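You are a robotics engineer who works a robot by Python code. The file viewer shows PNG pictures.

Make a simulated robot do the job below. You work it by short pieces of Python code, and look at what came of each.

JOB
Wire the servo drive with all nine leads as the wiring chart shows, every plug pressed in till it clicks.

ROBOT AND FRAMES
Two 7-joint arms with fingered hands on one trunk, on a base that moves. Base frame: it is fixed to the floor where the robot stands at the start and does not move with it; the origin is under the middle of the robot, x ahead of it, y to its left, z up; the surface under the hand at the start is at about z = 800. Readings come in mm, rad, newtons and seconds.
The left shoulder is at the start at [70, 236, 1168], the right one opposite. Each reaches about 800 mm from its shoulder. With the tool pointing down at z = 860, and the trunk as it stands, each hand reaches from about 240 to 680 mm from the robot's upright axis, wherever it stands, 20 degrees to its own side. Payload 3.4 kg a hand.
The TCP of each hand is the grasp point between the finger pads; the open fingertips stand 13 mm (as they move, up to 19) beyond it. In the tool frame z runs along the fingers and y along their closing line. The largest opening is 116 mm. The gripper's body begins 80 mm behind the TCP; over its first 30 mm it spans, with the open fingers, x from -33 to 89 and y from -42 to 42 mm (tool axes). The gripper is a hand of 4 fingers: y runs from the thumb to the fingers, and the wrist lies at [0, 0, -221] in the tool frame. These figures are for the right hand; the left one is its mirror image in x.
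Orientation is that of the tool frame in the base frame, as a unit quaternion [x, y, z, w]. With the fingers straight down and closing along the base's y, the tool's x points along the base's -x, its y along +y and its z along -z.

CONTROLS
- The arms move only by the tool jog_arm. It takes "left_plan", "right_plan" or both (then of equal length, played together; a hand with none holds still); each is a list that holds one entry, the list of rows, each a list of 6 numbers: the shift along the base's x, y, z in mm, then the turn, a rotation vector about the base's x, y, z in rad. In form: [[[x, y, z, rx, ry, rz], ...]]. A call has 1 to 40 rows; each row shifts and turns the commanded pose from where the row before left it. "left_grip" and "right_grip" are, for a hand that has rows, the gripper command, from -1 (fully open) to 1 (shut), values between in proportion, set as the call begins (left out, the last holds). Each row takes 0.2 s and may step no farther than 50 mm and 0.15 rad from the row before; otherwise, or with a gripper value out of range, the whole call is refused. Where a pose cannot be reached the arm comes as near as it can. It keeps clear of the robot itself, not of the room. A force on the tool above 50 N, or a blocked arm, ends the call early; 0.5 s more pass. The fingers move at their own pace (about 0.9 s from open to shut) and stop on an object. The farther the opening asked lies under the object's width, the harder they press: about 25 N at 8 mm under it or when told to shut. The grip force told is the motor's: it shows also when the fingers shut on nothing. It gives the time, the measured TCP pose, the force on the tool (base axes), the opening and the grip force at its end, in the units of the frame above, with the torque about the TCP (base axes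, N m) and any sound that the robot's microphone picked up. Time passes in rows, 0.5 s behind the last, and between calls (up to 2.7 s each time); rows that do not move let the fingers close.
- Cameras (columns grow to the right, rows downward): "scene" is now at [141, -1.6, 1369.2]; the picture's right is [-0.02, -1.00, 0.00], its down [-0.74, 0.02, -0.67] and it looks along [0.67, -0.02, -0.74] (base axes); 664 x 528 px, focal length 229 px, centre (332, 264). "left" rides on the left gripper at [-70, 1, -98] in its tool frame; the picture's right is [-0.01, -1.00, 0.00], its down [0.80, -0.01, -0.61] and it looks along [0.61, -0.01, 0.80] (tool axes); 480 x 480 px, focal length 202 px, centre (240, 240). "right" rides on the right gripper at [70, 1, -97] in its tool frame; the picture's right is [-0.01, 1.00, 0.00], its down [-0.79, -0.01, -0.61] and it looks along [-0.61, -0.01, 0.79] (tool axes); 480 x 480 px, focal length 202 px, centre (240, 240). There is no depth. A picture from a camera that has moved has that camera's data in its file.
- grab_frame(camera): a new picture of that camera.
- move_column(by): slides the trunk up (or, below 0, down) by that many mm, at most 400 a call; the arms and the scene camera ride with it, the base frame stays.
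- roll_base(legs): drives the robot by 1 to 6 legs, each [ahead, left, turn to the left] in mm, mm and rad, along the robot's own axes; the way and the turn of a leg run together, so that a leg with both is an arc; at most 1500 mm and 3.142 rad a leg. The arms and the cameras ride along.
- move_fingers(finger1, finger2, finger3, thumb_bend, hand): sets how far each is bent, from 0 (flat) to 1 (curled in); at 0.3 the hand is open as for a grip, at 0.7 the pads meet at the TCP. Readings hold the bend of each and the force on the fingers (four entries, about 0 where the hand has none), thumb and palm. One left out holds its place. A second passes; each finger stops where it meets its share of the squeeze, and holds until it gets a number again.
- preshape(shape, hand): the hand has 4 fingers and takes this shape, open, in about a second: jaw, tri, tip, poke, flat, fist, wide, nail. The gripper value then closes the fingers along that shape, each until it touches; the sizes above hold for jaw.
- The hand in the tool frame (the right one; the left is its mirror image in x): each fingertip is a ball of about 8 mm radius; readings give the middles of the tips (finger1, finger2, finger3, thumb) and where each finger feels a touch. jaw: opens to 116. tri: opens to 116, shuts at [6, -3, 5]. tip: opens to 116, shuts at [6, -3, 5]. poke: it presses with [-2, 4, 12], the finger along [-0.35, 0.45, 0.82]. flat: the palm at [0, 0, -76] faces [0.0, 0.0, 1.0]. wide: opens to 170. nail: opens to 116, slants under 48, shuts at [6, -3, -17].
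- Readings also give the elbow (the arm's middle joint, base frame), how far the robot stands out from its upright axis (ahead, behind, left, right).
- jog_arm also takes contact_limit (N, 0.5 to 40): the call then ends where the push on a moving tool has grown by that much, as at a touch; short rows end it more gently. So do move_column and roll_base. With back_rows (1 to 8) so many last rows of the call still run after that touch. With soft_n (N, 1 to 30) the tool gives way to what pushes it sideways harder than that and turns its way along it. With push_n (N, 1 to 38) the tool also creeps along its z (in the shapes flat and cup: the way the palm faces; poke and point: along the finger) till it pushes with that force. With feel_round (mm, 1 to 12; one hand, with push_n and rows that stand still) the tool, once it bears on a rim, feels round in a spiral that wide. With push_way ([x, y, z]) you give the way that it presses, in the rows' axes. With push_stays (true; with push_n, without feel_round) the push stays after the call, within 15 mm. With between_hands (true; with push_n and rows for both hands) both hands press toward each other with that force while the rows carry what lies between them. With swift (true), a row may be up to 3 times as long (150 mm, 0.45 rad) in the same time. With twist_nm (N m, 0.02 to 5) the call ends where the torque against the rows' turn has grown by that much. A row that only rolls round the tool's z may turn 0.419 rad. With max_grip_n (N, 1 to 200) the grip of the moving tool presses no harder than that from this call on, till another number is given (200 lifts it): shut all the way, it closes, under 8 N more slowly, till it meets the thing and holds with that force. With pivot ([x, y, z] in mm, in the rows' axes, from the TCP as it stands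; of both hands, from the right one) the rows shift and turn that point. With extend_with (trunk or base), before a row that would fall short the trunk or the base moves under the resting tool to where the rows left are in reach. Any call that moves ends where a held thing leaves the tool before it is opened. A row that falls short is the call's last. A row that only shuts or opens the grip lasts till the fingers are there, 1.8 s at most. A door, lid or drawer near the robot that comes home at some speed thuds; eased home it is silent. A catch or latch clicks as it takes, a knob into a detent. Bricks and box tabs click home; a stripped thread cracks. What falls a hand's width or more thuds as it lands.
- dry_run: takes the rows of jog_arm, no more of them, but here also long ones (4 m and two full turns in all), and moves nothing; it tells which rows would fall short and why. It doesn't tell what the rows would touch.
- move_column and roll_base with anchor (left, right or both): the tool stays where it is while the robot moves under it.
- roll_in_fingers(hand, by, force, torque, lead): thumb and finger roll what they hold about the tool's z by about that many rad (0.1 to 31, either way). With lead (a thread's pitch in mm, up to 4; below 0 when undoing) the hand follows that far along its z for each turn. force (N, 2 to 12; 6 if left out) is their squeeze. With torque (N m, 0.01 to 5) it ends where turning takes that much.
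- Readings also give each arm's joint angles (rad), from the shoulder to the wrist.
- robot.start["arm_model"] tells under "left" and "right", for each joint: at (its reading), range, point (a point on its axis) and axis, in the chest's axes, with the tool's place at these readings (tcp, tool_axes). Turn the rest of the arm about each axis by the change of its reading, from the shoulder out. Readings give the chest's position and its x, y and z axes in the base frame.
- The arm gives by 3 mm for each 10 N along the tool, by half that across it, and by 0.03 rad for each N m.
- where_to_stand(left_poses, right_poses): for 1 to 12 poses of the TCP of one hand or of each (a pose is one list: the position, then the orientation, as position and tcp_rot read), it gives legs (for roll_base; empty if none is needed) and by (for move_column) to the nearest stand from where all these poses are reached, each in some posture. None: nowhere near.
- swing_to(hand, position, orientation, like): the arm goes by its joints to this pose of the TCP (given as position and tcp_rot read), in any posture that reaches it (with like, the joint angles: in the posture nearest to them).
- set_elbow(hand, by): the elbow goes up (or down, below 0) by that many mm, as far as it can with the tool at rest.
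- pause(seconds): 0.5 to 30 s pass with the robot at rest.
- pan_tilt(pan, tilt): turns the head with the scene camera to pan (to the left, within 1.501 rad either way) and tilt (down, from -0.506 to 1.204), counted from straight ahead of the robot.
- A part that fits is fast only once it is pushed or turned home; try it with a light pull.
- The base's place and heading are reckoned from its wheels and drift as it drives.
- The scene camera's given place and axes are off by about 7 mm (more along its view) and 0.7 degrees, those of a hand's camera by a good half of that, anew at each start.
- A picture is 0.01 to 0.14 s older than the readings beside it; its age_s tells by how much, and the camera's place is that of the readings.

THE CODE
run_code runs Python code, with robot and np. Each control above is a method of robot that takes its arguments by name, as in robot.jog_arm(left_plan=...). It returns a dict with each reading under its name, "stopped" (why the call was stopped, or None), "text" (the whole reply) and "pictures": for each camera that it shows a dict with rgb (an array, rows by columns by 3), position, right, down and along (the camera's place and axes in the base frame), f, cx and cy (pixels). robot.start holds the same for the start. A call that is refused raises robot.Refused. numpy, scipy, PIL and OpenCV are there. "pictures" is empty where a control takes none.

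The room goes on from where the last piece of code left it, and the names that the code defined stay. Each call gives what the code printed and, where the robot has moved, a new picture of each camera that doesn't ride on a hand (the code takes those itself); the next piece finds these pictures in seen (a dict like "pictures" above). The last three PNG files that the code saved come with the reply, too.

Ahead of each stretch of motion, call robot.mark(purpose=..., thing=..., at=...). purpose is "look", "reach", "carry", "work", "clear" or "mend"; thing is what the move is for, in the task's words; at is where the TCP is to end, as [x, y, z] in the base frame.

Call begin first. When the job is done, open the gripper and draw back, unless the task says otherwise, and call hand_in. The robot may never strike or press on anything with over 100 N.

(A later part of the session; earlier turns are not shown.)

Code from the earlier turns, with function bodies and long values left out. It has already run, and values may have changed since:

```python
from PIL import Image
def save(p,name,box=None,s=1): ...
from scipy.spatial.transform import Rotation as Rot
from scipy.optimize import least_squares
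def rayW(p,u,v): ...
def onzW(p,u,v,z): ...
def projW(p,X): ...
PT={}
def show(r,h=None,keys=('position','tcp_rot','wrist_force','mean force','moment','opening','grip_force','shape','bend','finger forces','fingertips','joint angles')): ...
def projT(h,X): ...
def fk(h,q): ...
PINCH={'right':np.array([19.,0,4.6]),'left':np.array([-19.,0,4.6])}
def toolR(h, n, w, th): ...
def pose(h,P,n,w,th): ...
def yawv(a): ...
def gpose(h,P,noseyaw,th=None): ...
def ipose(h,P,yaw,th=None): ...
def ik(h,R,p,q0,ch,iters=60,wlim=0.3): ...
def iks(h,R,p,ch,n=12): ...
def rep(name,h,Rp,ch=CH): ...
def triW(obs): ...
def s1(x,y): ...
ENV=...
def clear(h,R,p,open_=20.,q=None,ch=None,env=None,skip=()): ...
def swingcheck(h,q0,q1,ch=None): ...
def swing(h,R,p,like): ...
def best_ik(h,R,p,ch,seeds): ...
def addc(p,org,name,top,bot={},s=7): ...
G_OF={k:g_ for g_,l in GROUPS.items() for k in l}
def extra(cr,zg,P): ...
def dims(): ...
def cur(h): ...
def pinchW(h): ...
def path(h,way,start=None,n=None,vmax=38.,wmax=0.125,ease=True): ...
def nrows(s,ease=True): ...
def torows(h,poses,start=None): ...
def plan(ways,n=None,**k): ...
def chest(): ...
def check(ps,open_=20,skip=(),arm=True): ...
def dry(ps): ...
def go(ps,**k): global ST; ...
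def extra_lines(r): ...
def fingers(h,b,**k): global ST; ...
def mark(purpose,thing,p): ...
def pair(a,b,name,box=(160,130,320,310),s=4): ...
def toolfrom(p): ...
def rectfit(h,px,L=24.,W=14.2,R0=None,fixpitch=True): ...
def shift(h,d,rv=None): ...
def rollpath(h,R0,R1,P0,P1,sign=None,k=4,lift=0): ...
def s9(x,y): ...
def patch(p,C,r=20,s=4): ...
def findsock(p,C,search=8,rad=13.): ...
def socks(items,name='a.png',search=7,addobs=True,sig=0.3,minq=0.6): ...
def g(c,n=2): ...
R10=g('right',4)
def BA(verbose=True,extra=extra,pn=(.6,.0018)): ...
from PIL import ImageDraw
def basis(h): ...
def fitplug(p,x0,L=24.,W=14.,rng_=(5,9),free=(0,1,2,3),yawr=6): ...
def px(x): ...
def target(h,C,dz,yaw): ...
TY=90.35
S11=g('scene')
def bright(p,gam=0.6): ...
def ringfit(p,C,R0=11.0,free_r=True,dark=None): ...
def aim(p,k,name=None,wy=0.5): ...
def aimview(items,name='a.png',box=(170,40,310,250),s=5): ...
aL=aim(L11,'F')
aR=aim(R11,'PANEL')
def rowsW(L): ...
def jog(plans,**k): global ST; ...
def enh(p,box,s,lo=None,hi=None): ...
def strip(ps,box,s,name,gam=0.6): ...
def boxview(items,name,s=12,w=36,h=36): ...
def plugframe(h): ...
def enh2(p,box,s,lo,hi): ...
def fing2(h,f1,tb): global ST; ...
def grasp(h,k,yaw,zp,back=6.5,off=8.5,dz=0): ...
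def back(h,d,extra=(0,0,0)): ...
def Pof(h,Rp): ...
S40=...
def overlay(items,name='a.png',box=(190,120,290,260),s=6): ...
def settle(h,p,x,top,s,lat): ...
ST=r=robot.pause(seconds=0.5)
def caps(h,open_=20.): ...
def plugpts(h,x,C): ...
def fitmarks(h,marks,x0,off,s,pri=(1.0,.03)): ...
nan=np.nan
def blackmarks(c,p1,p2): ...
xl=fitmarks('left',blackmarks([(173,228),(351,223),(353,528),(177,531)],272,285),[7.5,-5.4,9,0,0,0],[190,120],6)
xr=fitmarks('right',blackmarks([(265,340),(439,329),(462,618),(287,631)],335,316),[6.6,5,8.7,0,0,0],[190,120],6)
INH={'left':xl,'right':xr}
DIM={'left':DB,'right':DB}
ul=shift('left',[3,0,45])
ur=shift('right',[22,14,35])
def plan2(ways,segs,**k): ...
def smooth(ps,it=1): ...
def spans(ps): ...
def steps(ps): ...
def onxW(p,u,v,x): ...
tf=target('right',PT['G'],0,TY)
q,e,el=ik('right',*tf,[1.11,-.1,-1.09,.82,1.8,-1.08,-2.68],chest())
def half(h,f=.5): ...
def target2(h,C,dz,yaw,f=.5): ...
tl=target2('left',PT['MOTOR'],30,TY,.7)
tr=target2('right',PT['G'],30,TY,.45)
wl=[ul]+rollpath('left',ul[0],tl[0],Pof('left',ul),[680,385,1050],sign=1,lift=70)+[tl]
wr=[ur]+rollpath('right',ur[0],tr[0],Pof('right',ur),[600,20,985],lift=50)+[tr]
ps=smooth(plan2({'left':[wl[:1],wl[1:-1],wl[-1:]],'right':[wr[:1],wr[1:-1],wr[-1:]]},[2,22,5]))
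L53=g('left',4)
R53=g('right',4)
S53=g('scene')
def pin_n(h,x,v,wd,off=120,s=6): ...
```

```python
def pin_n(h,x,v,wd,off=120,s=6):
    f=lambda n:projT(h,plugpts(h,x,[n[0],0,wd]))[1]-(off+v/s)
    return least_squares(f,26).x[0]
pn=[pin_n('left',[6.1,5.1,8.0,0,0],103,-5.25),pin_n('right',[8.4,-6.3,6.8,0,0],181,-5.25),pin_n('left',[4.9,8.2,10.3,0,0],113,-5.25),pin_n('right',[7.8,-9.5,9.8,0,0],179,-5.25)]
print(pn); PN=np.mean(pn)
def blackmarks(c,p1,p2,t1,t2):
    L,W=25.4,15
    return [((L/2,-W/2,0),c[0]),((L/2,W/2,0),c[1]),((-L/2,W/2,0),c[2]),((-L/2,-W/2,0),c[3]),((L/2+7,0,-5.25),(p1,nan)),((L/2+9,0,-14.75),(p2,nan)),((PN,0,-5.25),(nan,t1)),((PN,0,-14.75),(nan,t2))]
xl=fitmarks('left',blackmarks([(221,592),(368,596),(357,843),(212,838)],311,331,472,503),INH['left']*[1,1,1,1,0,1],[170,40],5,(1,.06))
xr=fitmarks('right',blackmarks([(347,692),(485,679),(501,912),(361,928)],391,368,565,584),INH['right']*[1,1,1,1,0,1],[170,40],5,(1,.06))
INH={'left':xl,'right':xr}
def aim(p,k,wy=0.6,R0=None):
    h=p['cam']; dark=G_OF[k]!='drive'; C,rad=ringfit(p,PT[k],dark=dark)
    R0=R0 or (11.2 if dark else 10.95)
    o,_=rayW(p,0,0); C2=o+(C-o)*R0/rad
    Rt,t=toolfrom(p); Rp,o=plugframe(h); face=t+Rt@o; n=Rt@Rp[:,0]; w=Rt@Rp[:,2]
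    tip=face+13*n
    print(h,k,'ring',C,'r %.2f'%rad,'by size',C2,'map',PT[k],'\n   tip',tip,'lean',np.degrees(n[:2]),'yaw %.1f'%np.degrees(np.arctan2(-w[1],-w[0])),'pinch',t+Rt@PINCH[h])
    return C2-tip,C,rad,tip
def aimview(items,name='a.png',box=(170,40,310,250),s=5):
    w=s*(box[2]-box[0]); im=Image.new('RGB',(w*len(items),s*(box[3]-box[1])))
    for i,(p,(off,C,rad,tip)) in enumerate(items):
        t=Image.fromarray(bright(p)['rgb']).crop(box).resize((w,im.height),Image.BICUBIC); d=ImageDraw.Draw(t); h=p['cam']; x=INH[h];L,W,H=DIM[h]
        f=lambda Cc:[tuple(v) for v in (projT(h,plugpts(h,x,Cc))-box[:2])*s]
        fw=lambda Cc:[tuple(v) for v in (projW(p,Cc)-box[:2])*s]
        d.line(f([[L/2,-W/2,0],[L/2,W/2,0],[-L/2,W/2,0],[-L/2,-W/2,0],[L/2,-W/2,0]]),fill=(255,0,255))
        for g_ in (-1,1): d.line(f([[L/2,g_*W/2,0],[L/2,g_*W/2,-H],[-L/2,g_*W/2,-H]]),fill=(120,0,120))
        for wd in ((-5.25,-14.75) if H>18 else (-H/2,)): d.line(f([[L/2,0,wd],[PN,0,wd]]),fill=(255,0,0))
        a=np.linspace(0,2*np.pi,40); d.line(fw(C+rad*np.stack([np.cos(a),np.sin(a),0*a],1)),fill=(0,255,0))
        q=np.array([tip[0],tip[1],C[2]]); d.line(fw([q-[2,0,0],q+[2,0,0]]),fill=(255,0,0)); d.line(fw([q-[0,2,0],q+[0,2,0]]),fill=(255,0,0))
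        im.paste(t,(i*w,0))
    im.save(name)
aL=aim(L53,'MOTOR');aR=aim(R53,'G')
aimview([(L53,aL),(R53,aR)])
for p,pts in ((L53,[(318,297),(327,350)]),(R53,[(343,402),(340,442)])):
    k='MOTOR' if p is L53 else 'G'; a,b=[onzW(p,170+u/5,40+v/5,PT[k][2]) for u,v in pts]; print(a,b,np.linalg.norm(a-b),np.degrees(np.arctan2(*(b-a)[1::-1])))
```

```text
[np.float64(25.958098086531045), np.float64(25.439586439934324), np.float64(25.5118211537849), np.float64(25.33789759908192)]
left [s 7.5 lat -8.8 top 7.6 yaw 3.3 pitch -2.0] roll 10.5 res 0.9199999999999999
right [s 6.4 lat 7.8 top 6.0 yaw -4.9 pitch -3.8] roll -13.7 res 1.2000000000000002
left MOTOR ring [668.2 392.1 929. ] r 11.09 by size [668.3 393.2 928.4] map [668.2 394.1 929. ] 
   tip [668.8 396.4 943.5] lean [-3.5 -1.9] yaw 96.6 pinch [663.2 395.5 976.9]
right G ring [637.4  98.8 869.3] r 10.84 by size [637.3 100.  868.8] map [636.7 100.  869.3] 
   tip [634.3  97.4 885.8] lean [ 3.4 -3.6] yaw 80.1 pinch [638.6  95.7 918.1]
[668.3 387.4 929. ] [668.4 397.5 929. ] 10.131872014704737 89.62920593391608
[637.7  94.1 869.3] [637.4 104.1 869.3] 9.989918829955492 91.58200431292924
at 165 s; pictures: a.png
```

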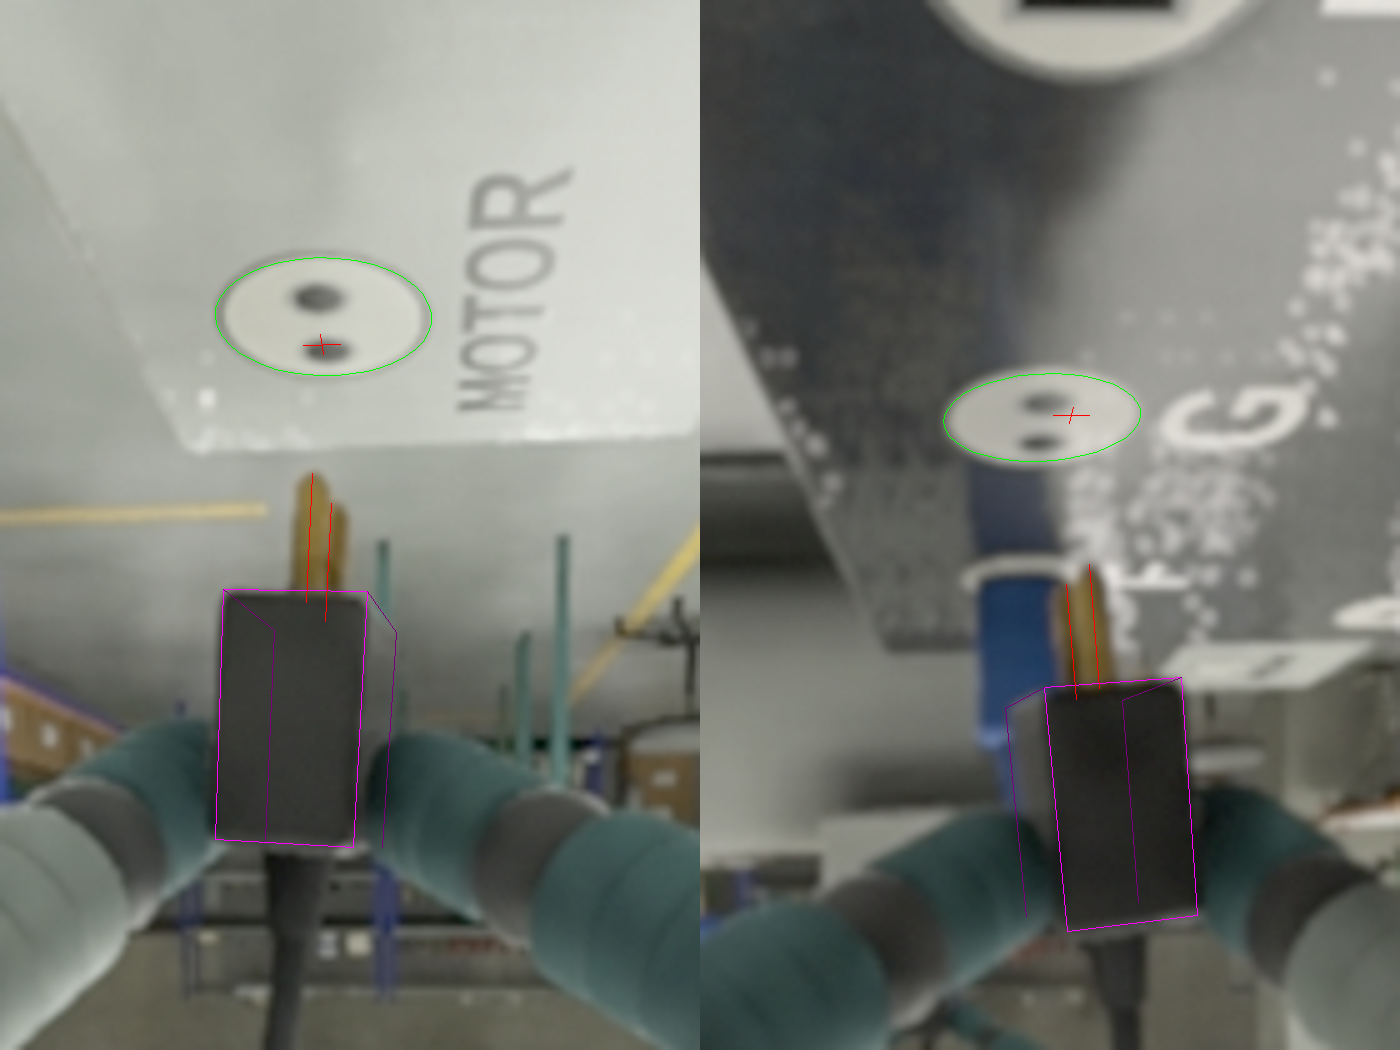

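```python
import inspect
L54=g('left',3);R54=g('right',3);S54=g('scene',2)
strip([L54,R54],(170,40,310,270),5,'a.png')
save(S54,'b.png',s=2)
for h in ('left','right'):
    R,p=cur(h); Rp,o=plugframe(h); print(h,pinchW(h),R@Rp[:,0],p+R@o, p+R@(o+13*Rp[:,0]), ST[h+'_finger forces'], np.round(ST[h+'_joint angles'],2))
```

```text
left [661.8 394.9 977.9] [-0.1 -0.  -1. ] [668.2 396.2 957.5] [667.4 395.8 944.5] [7.9, 0.0, 0.1, 0.0, 8.1, 0.1] [ 1.9  0.9 -2.2  1.6  0.9 -1.8  0.6]
right [639.2  96.8 918.3] [ 0.1 -0.1 -1. ] [634.1  99.4 899. ] [634.9  98.6 886.1] [7.9, 0.0, 0.1, 0.0, 7.9, 0.0] [ 0.9 -0.1 -0.9  1.1  1.5 -1.1 -2.5]
at 165 s; pictures: a.png, b.png
```

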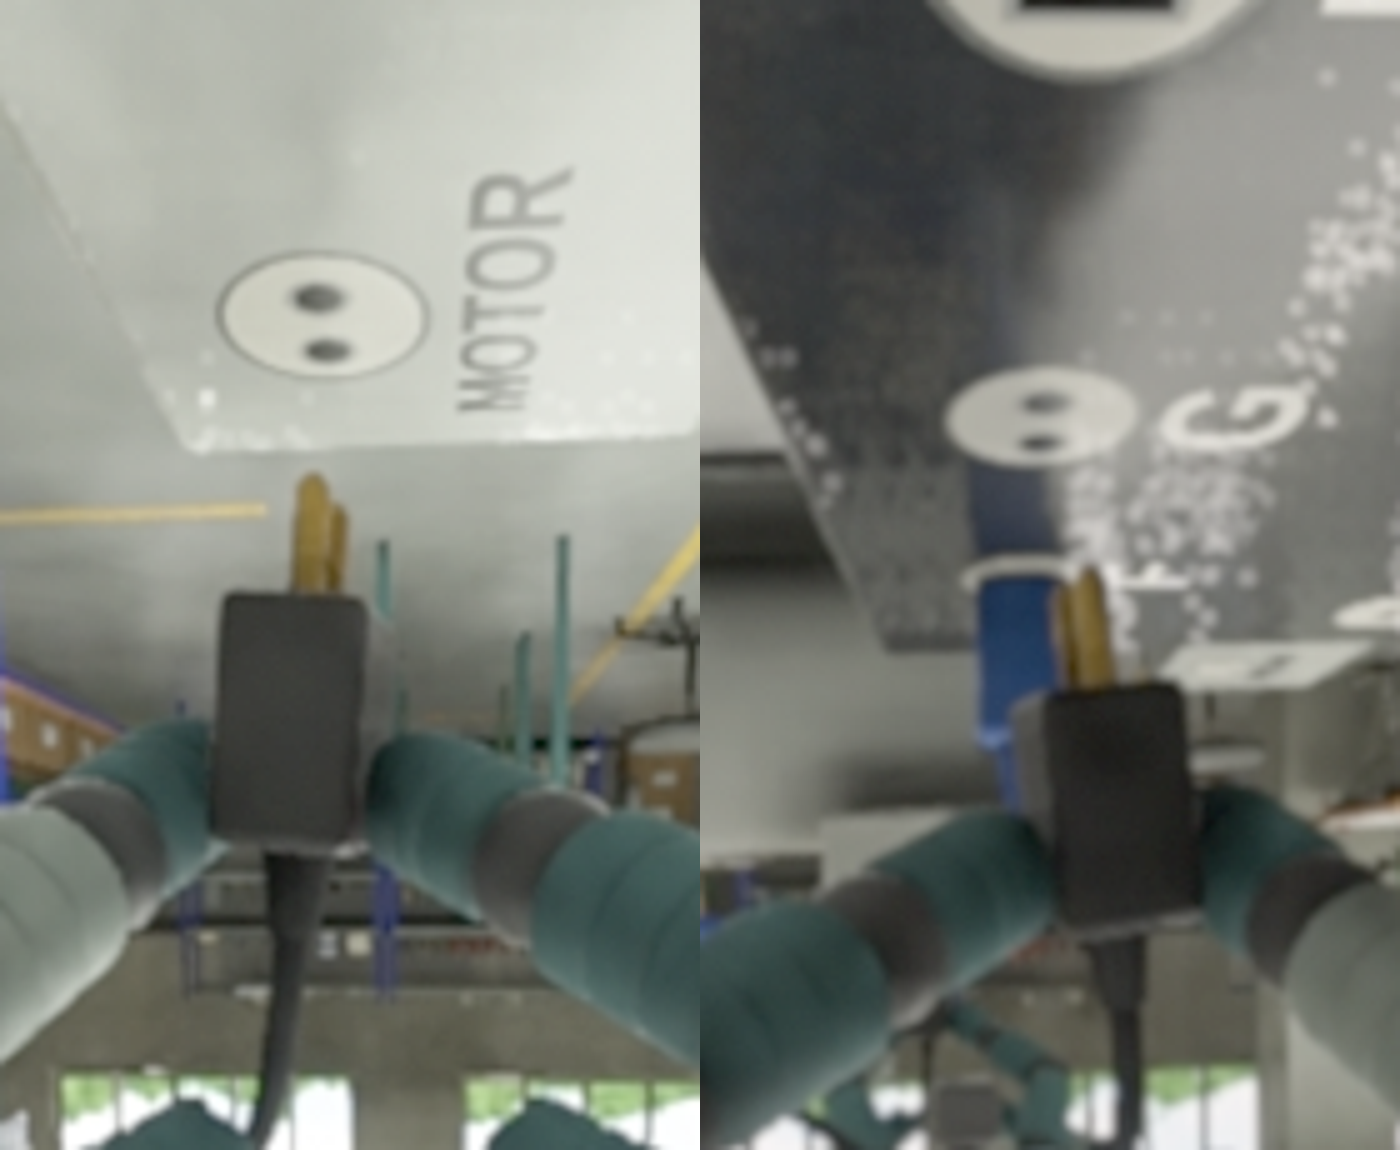

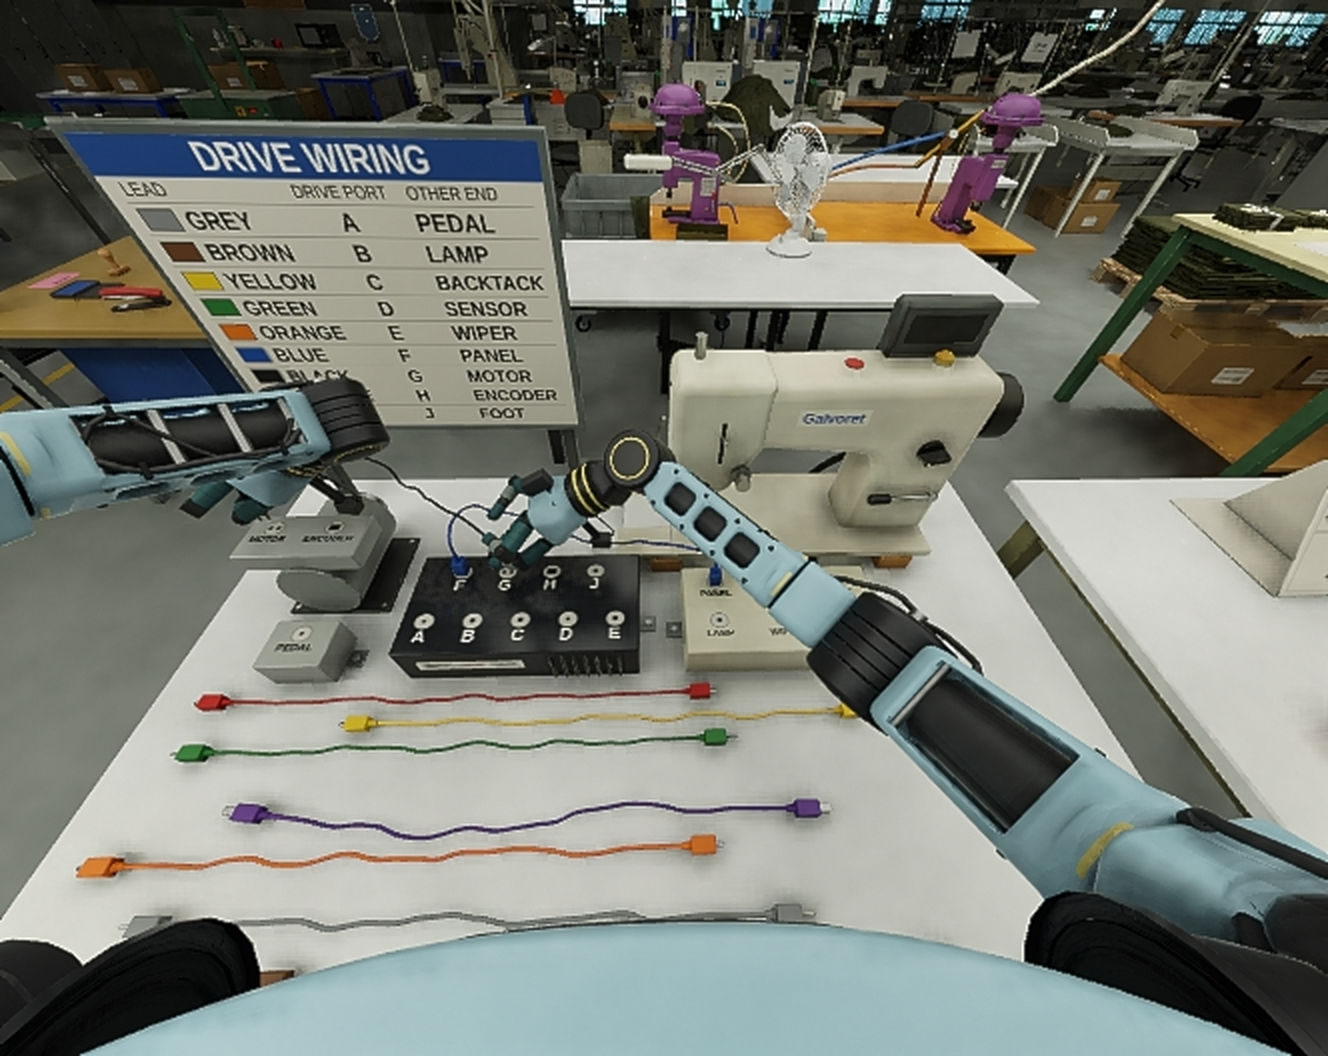

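```python
def tipW(h,pose=None):
    R,p=pose or cur(h); Rp,o=plugframe(h); return p+R@(o+13*Rp[:,0])
def movetip(h,T,rv=(0,0,0),base=None):
    R,p=base or cur(h); Rp,o=plugframe(h); R2=Rot.from_rotvec(np.radians(rv)).as_matrix()@R
    return R2,np.array(T,float)-R2@(o+13*Rp[:,0])
aL=aim(L54,'MOTOR');aR=aim(R54,'G')
for yw in (0,3,5,7,10):
    t=movetip('right',[637.3,100,873],(0,0,yw)); q,e,el=ik('right',*t,ST['right_joint angles'],chest())
    t2=(t[0],t[1]-[0,0,15])
    print(yw,clear('right',*t,20,q,chest()),clear('right',*t2,20,q,chest(),skip=[('drive','tip')]),clear('right',*t,20,q,chest(),env={'head':ENV['head']}),e,q.round(2))
```

```text
left MOTOR ring [668.2 392.2 929. ] r 11.08 by size [668.3 393.4 928.3] map [668.2 394.1 929. ] 
   tip [668.8 396.4 943.5] lean [-3.5 -1.9] yaw 96.6 pinch [663.2 395.5 976.9]
right G ring [637.4  98.8 869.3] r 10.84 by size [637.3 100.  868.8] map [636.7 100.  869.3] 
   tip [634.3  97.4 885.8] lean [ 3.4 -3.6] yaw 80.1 pinch [638.6  95.7 918.1]
0 (20.8, 'drive', 'cam') (5.8, 'drive', 'cam') (23.1, 'head', 'arm') 0.029786404486927355 [ 1.  -0.  -1.   1.   1.6 -1.  -2.6]
3 (15.6, 'head', 'arm') (5.8, 'drive', 'cam') (15.6, 'head', 'arm') 0.03851414099871202 [ 1.  -0.1 -1.   0.9  1.7 -1.1 -2.7]
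5 (11.2, 'head', 'arm') (5.8, 'drive', 'cam') (11.2, 'head', 'arm') 0.04661008610735913 [ 1.  -0.1 -1.   0.9  1.7 -1.1 -2.7]
7 (7.4, 'head', 'arm') (6.0, 'drive', 'cam') (7.4, 'head', 'arm') 0.0579631405677465 [ 1.  -0.1 -1.   0.8  1.7 -1.1 -2.8]
10 (3.0, 'head', 'arm') (3.0, 'head', 'arm') (3.0, 'head', 'arm') 0.08851395170616538 [ 1.1 -0.2 -1.   0.7  1.8 -1.2 -2.9]
at 165 s; pictures: none, as the robot has not moved
```

```python
tl=movetip('left',[668.3,393.0,932.5],(1,-3,-6)); tr=movetip('right',[637.3,99.3,872.5],(1,1.5,4.5))
ps=plan({'left':[tl],'right':[tr]},n=3); check(ps)
mark('carry','black lead plugs to MOTOR and G',tl[1])
go(ps)
L55=g('left',3);R55=g('right',3)
aL=aim(L55,'MOTOR');aR=aim(R55,'G'); aimview([(L55,aL),(R55,aR)],'a.png',box=(190,100,300,240),s=6)
strip([L55,R55],(195,100,295,200),7,'b.png')
```

```text
left 3 rows; clearance (26.0, 'motbox', 'cam', 2) margin 0.23 err 0.0 [1.74, 1.01, -2.04, 1.68, 0.69, -1.77, 0.56]
right 3 rows; clearance (6.9, 'head', 'arm', 2) margin 0.26 err 0.0 [1.01, -0.1, -0.97, 0.85, 1.71, -1.1, -2.74]
left pinch [662.4 391.1 964.7] err [ 1.6 -1.1 -0.9] [0.  0.1 0.1] F [-0.5 -0.4  0.2] q [1.91, 0.95, -2.24, 1.68, 0.8, -1.72, 0.62]
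right pinch [642.   97.8 904. ] err [-0.6  0.4 -0.7] [ 0.  -0.2 -0.2] F [-0.1 -0.4  0. ] q [0.95, -0.13, -0.84, 0.88, 1.55, -1.15, -2.72]
left MOTOR ring [668.6 392.2 929. ] r 11.43 by size [668.1 389.9 929.8] map [668.2 394.1 929. ] 
   tip [669.  391.6 932. ] lean [-0.7 -0.6] yaw 90.8 pinch [661.6 390.7 965.1]
right G ring [636.5 101.4 869.3] r 11.00 by size [636.6 100.8 869.4] map [636.7 100.  869.3] 
   tip [637.   99.4 872.6] lean [ 2.4 -2.4] yaw 84.2 pinch [642.1  97.5 904.8]
at 167 s; pictures: scene, a.png, b.png
```

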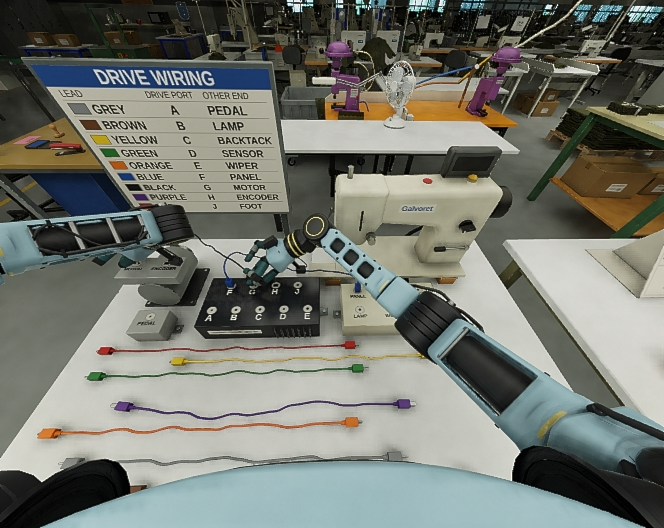

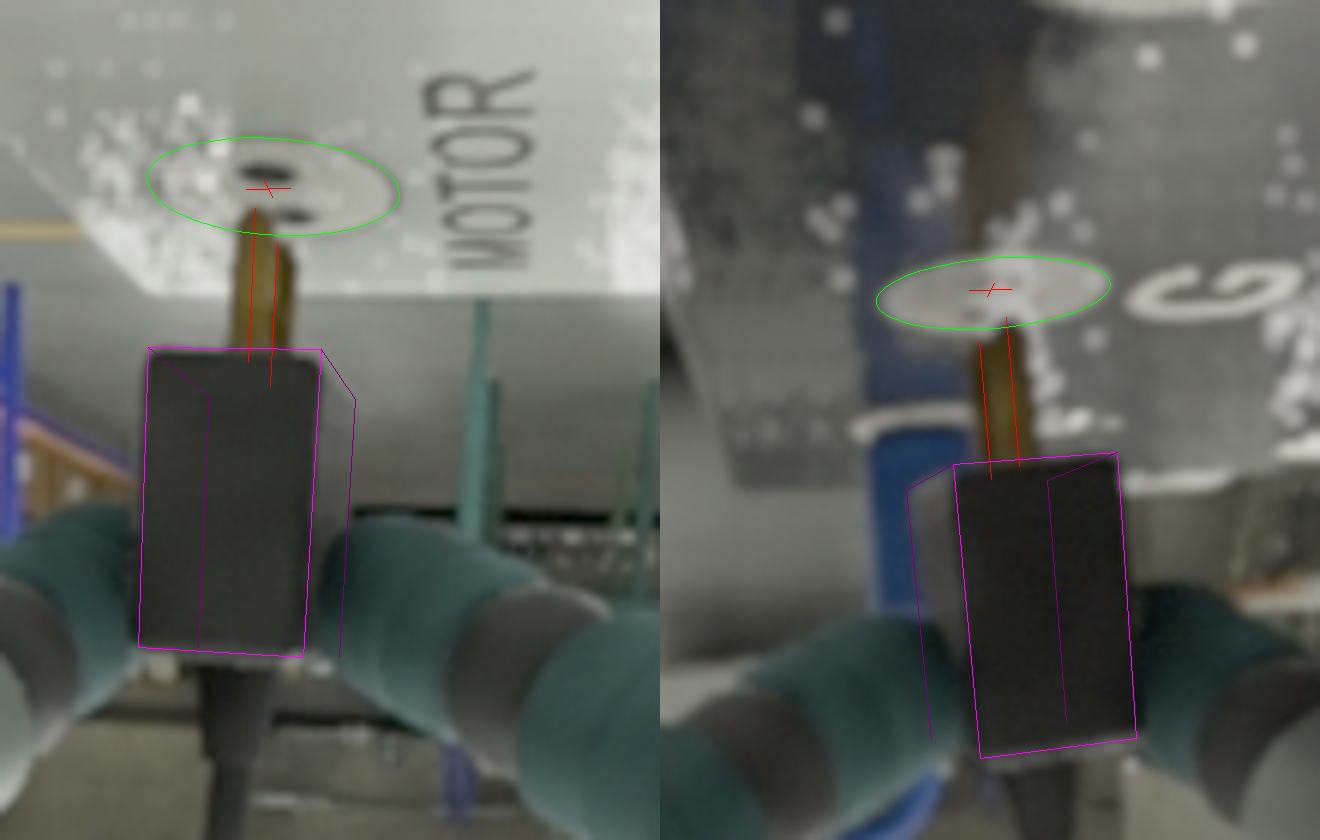

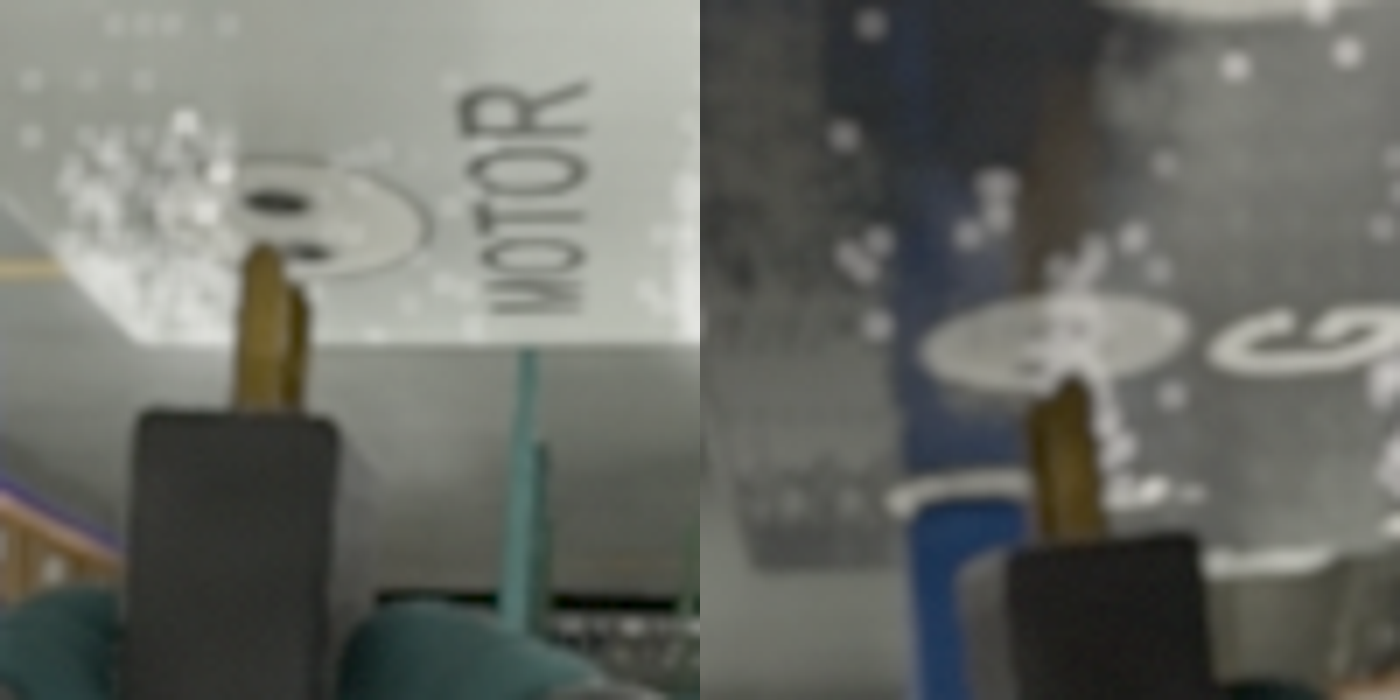

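```python
mark('work','black lead plugs into MOTOR and G',shift('left',[0,0,-8])[1])
jog({'left':[[-.5,.2,-2],[-.2,0,-2],[0,0,-2],[0,0,-2]],'right':[[0,.4,-2],[0,0,-2],[0,0,-2],[0,0,-2]]},contact_limit=3.5)
L56=g('left',3);R56=g('right',3)
strip([L56,R56],(195,100,295,230),6,'b.png')
```

```text
left pinch [661.1 391.1 959. ] F [ 0.1  0.5 -0.1] mean [0. 0. 0.] M [0.02, -0.01, -0.04] fing 7.9 7.7
right pinch [641.5  99.  898.1] F [-0.4  0.1 -0.1] mean [0. 0. 0.] M [-0.02, 0.04, -0.01] fing 7.7 7.4
  > stopped in row 4 (right hand): the force on the tool changed by as much as was asked; the commanded pose now lies on the row's line, as far along as the tool got
at 169 s; pictures: scene, b.png
```

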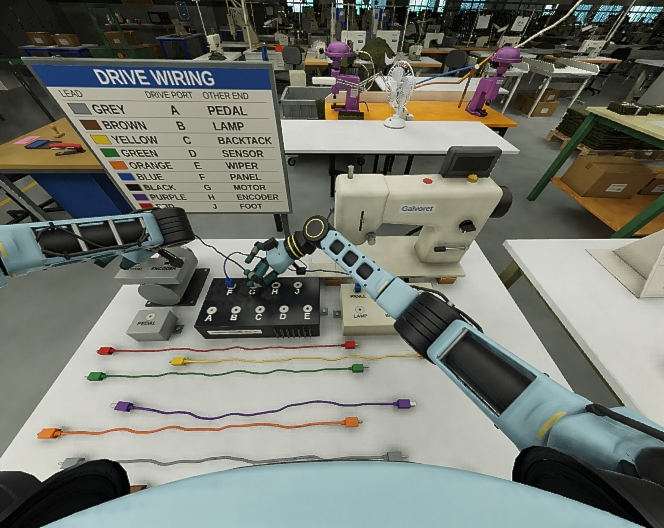

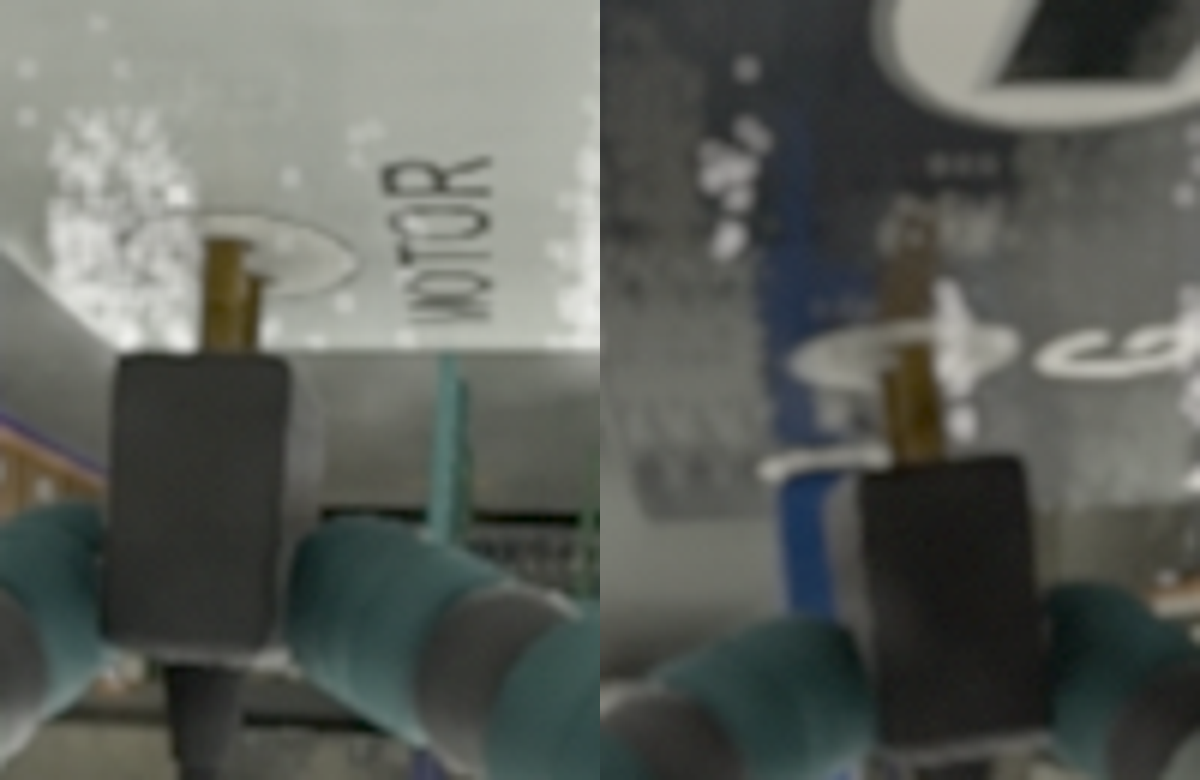

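```python
jog({'left':[[0,0,-2]]*4,'right':[[0,0,-2]]*4},contact_limit=6.5)
L57=g('left',3);R57=g('right',3)
strip([L57,R57],(195,100,295,230),6,'b.png')
```

```text
left pinch [661.9 391.  954.1] F [-0.2  0.3  2.3] mean [0. 0. 0.] M [-0.01, -0.0, 0.0] fing 7.8 8.5
right pinch [641.3  98.3 893.7] F [-1.   0.   3.4] mean [0. 0. 0.] M [-0.01, 0.04, 0.01] fing 7.6 7.8
  > stopped in row 4 (left hand): the force on the tool changed by as much as was asked; the commanded pose now lies on the row's line, as far along as the tool got
at 170 s; pictures: scene, b.png
```

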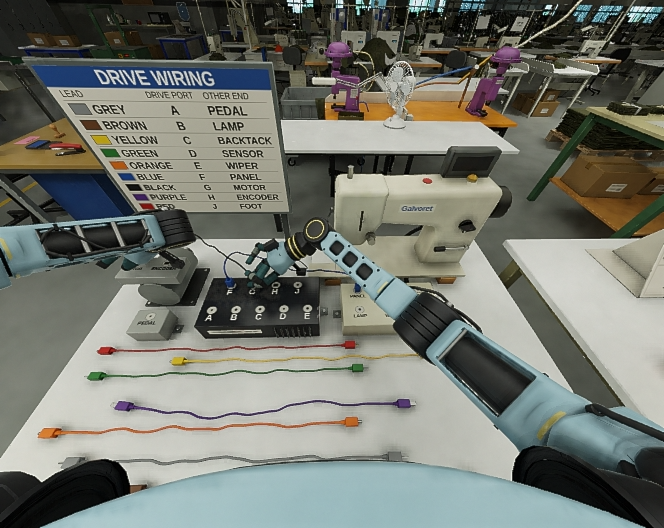

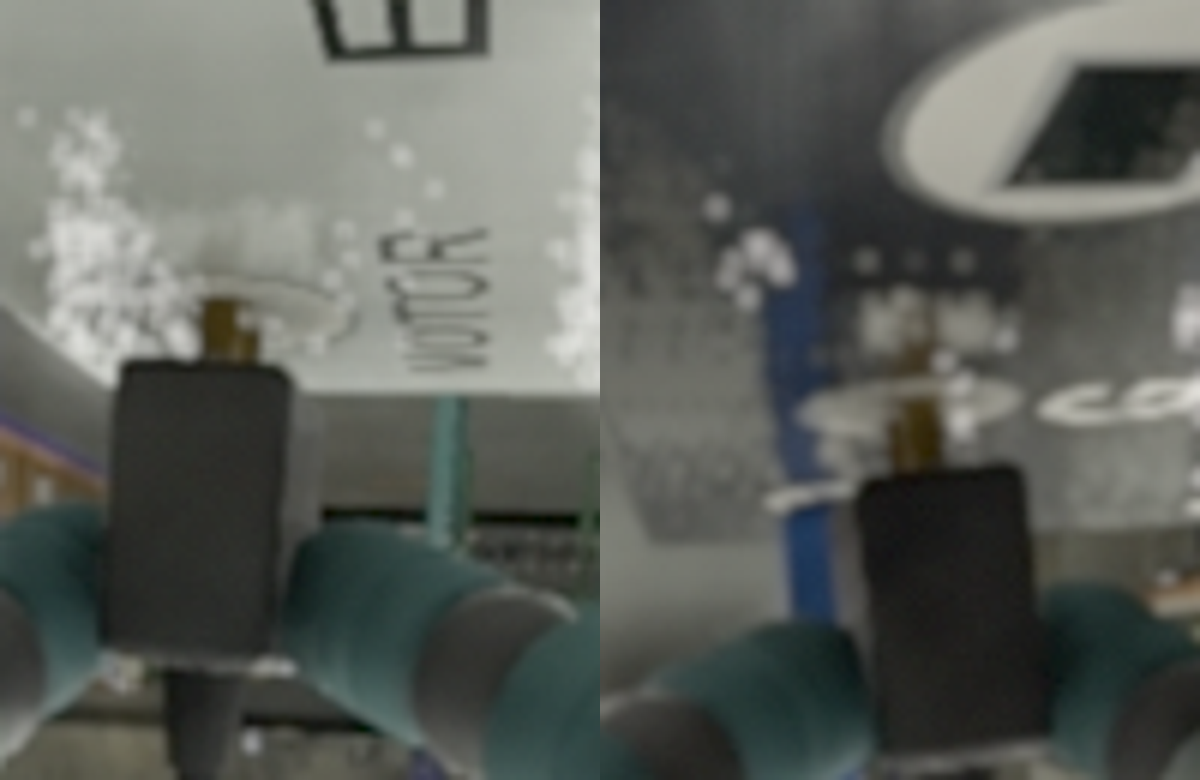

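```python
mark('work','black lead plugs: press home',shift('left',[6.4,1.2,21])[1])
fingers('left',0.585); fingers('right',0.585)
ps=plan({'left':[shift('left',[3,0.5,10]),shift('left',[6.0,1.2,21])],'right':[shift('right',[-2.5,0.8,10]),shift('right',[-4.6,1.7,21])]},n=3); check(ps,40)
go(ps)
L58=g('left',3);R58=g('right',3)
strip([L58,R58],(180,60,310,270),4,'b.png')
```

```text
left bend [0.58, 0.65, 0.66, 0.58] forces [0.0, 0.1, 0.0, 0.0, 0.0, 0.0] tips [-18.9, 25.5, 5.7] [-18.0, -26.2, 4.3] open 36.8 grip 0.1
right bend [0.58, 0.66, 0.66, 0.57] forces [0.0, 0.0, 0.1, 0.1, 0.1, 0.1] tips [19.4, 25.4, 4.6] [18.4, -25.6, 4.5] open 35.8 grip 0.1
left 3 rows; clearance (21.5, 'motbox', 'cam', 0) margin 0.23 err 0.0 [1.74, 0.99, -2.01, 1.65, 0.69, -1.78, 0.52]
right 3 rows; clearance (9.0, 'head', 'arm', 0) margin 0.27 err 0.0 [1.01, -0.08, -0.98, 0.91, 1.7, -1.09, -2.69]
left pinch [666.4 392.1 975. ] err [-1.7  0.1  0.1] [-0.1  0.1 -0. ] F [-0.  -0.3  0.2] q [1.91, 0.95, -2.22, 1.66, 0.8, -1.72, 0.59]
right pinch [638.5 100.4 915.1] err [-0.2  1.  -0.2] [-0.1  0.1  0. ] F [-0.4 -0.6 -0.1] q [0.94, -0.12, -0.84, 0.94, 1.53, -1.16, -2.66]
at 174 s; pictures: scene, b.png
```

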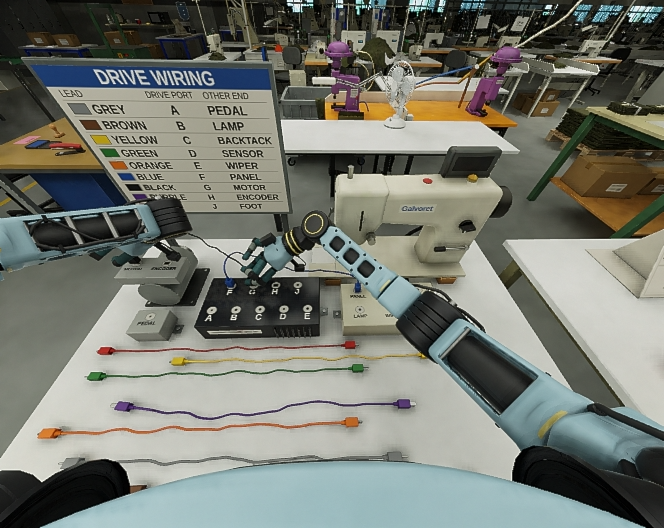

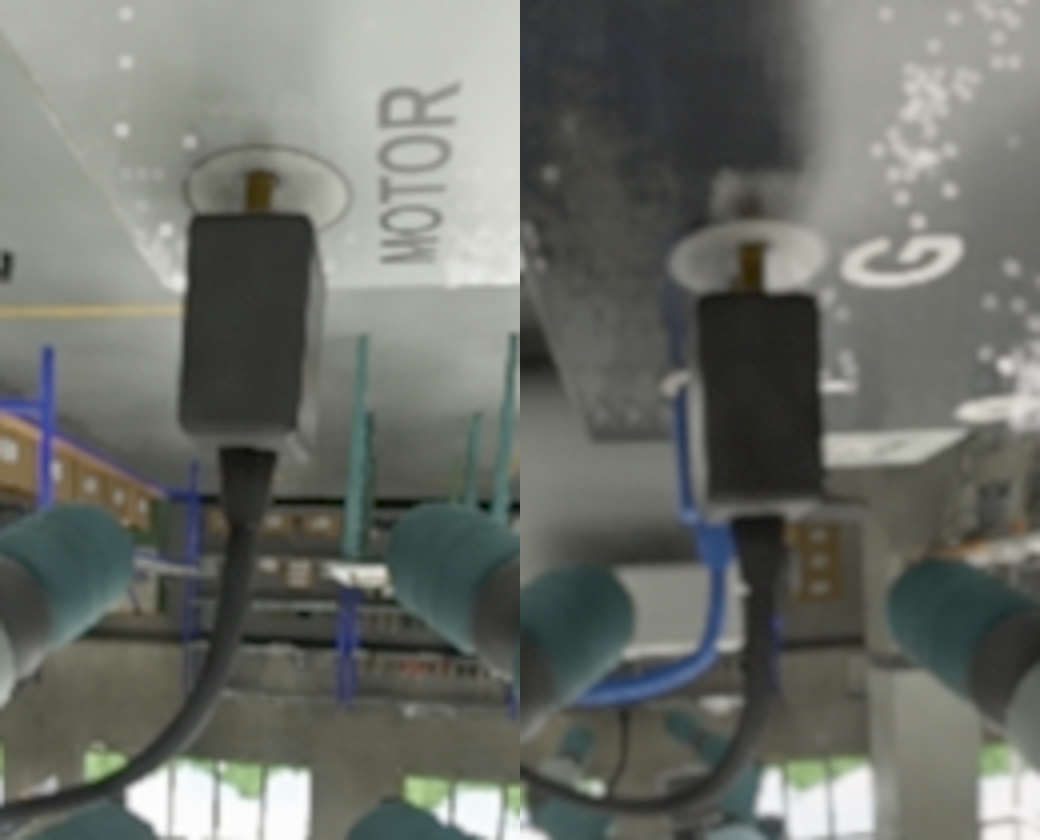

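```python
fingers('left',0.688); fingers('right',0.69)
jog({'left':[[1.5,0,-3],[0,0,-3]]+[[0,0,-2]]*6,'right':[[0,0,-3],[0,0,-3]]+[[0,0,-2]]*6},contact_limit=24)
L59=g('left',3);R59=g('right',3)
strip([L59,R59],(195,100,295,250),5,'b.png')
```

```text
left bend [0.67, 0.65, 0.66, 0.69] forces [0.0, 0.0, 0.0, 0.0, 0.1, 0.0] tips [-18.8, 11.8, 4.2] [-18.5, -11.4, 5.1] open 7.9 grip 0.0
right bend [0.68, 0.66, 0.66, 0.69] forces [0.1, 0.1, 0.0, 0.0, 0.1, 0.0] tips [18.9, 10.9, 4.3] [17.5, -9.1, 4.8] open 5.4 grip 0.4
left pinch [668.  390.7 959.8] F [-0.4  0.9  5.5] mean [0. 0. 0.] M [-0.03, 0.06, -0.01] fing 2.4 3.5
right pinch [637.3  99.  901.7] F [ 2.   1.  11.3] mean [0. 0. 0.] M [-0.05, -0.08, -0.05] fing 2.6 10.9
  > heard: snap, snap
at 178 s; pictures: scene, b.png
```

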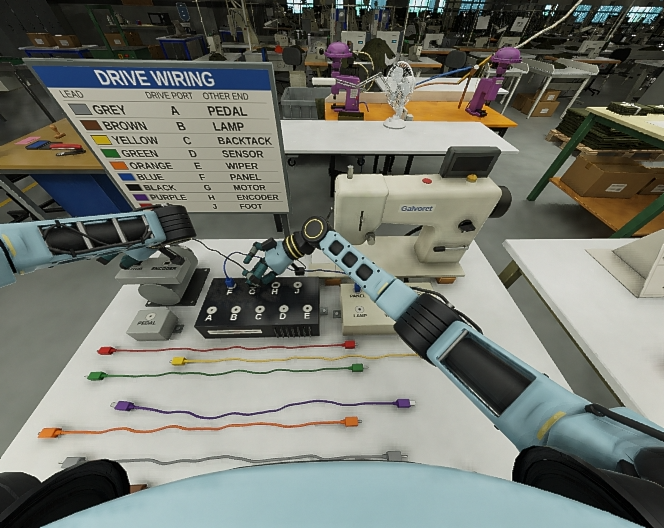

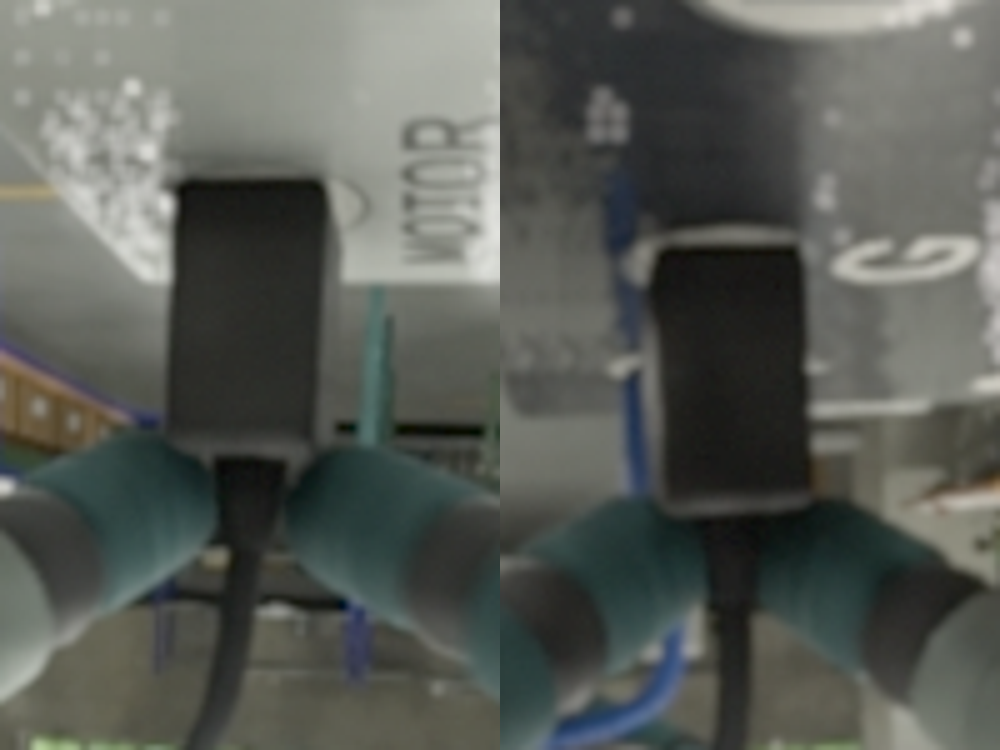

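```python
mark('work','black lead plugs: light pull',shift('left',[0,0,6])[1])
fingers('left',0.735); fingers('right',0.725)
jog({'left':[[0,0,2.5],[0,0,2.5],[0,0,0],[0,0,0],[0,0,0]],'right':[[0,0,3.5],[0,0,3.5],[0,0,0],[0,0,0],[0,0,0]]})
L60=g('left',3);R60=g('right',3);S60=g('scene',3)
strip([L60,R60],(195,100,295,250),5,'b.png')
save(S60,'a.png',box=(20,320,460,480),s=3)
```

```text
left bend [0.7, 0.65, 0.66, 0.66] forces [5.6, 0.0, 0.0, 0.1, 11.7, 0.1] tips [-18.4, 9.3, 4.2] [-18.6, -9.7, 2.3] open 3.8 grip 8.8
right bend [0.68, 0.66, 0.66, 0.71] forces [8.0, 0.0, 0.0, 0.0, 17.8, 0.1] tips [18.2, 11.4, 5.0] [18.1, -7.6, 3.8] open 2.7 grip 12.6
left pinch [667.6 393.9 961.3] F [-4.8  1.9  1. ] mean [-5.7  1.5  2.2] M [0.01, 0.18, -0.03] fing 3.5 11.7
right pinch [640.  102.4 904.3] F [ 5.9  3.7 -0.5] mean [ 5.6  3.7 -0. ] M [0.1, -0.21, -0.05] fing 5.4 13.6
at 182 s; pictures: scene, b.png, a.png
```

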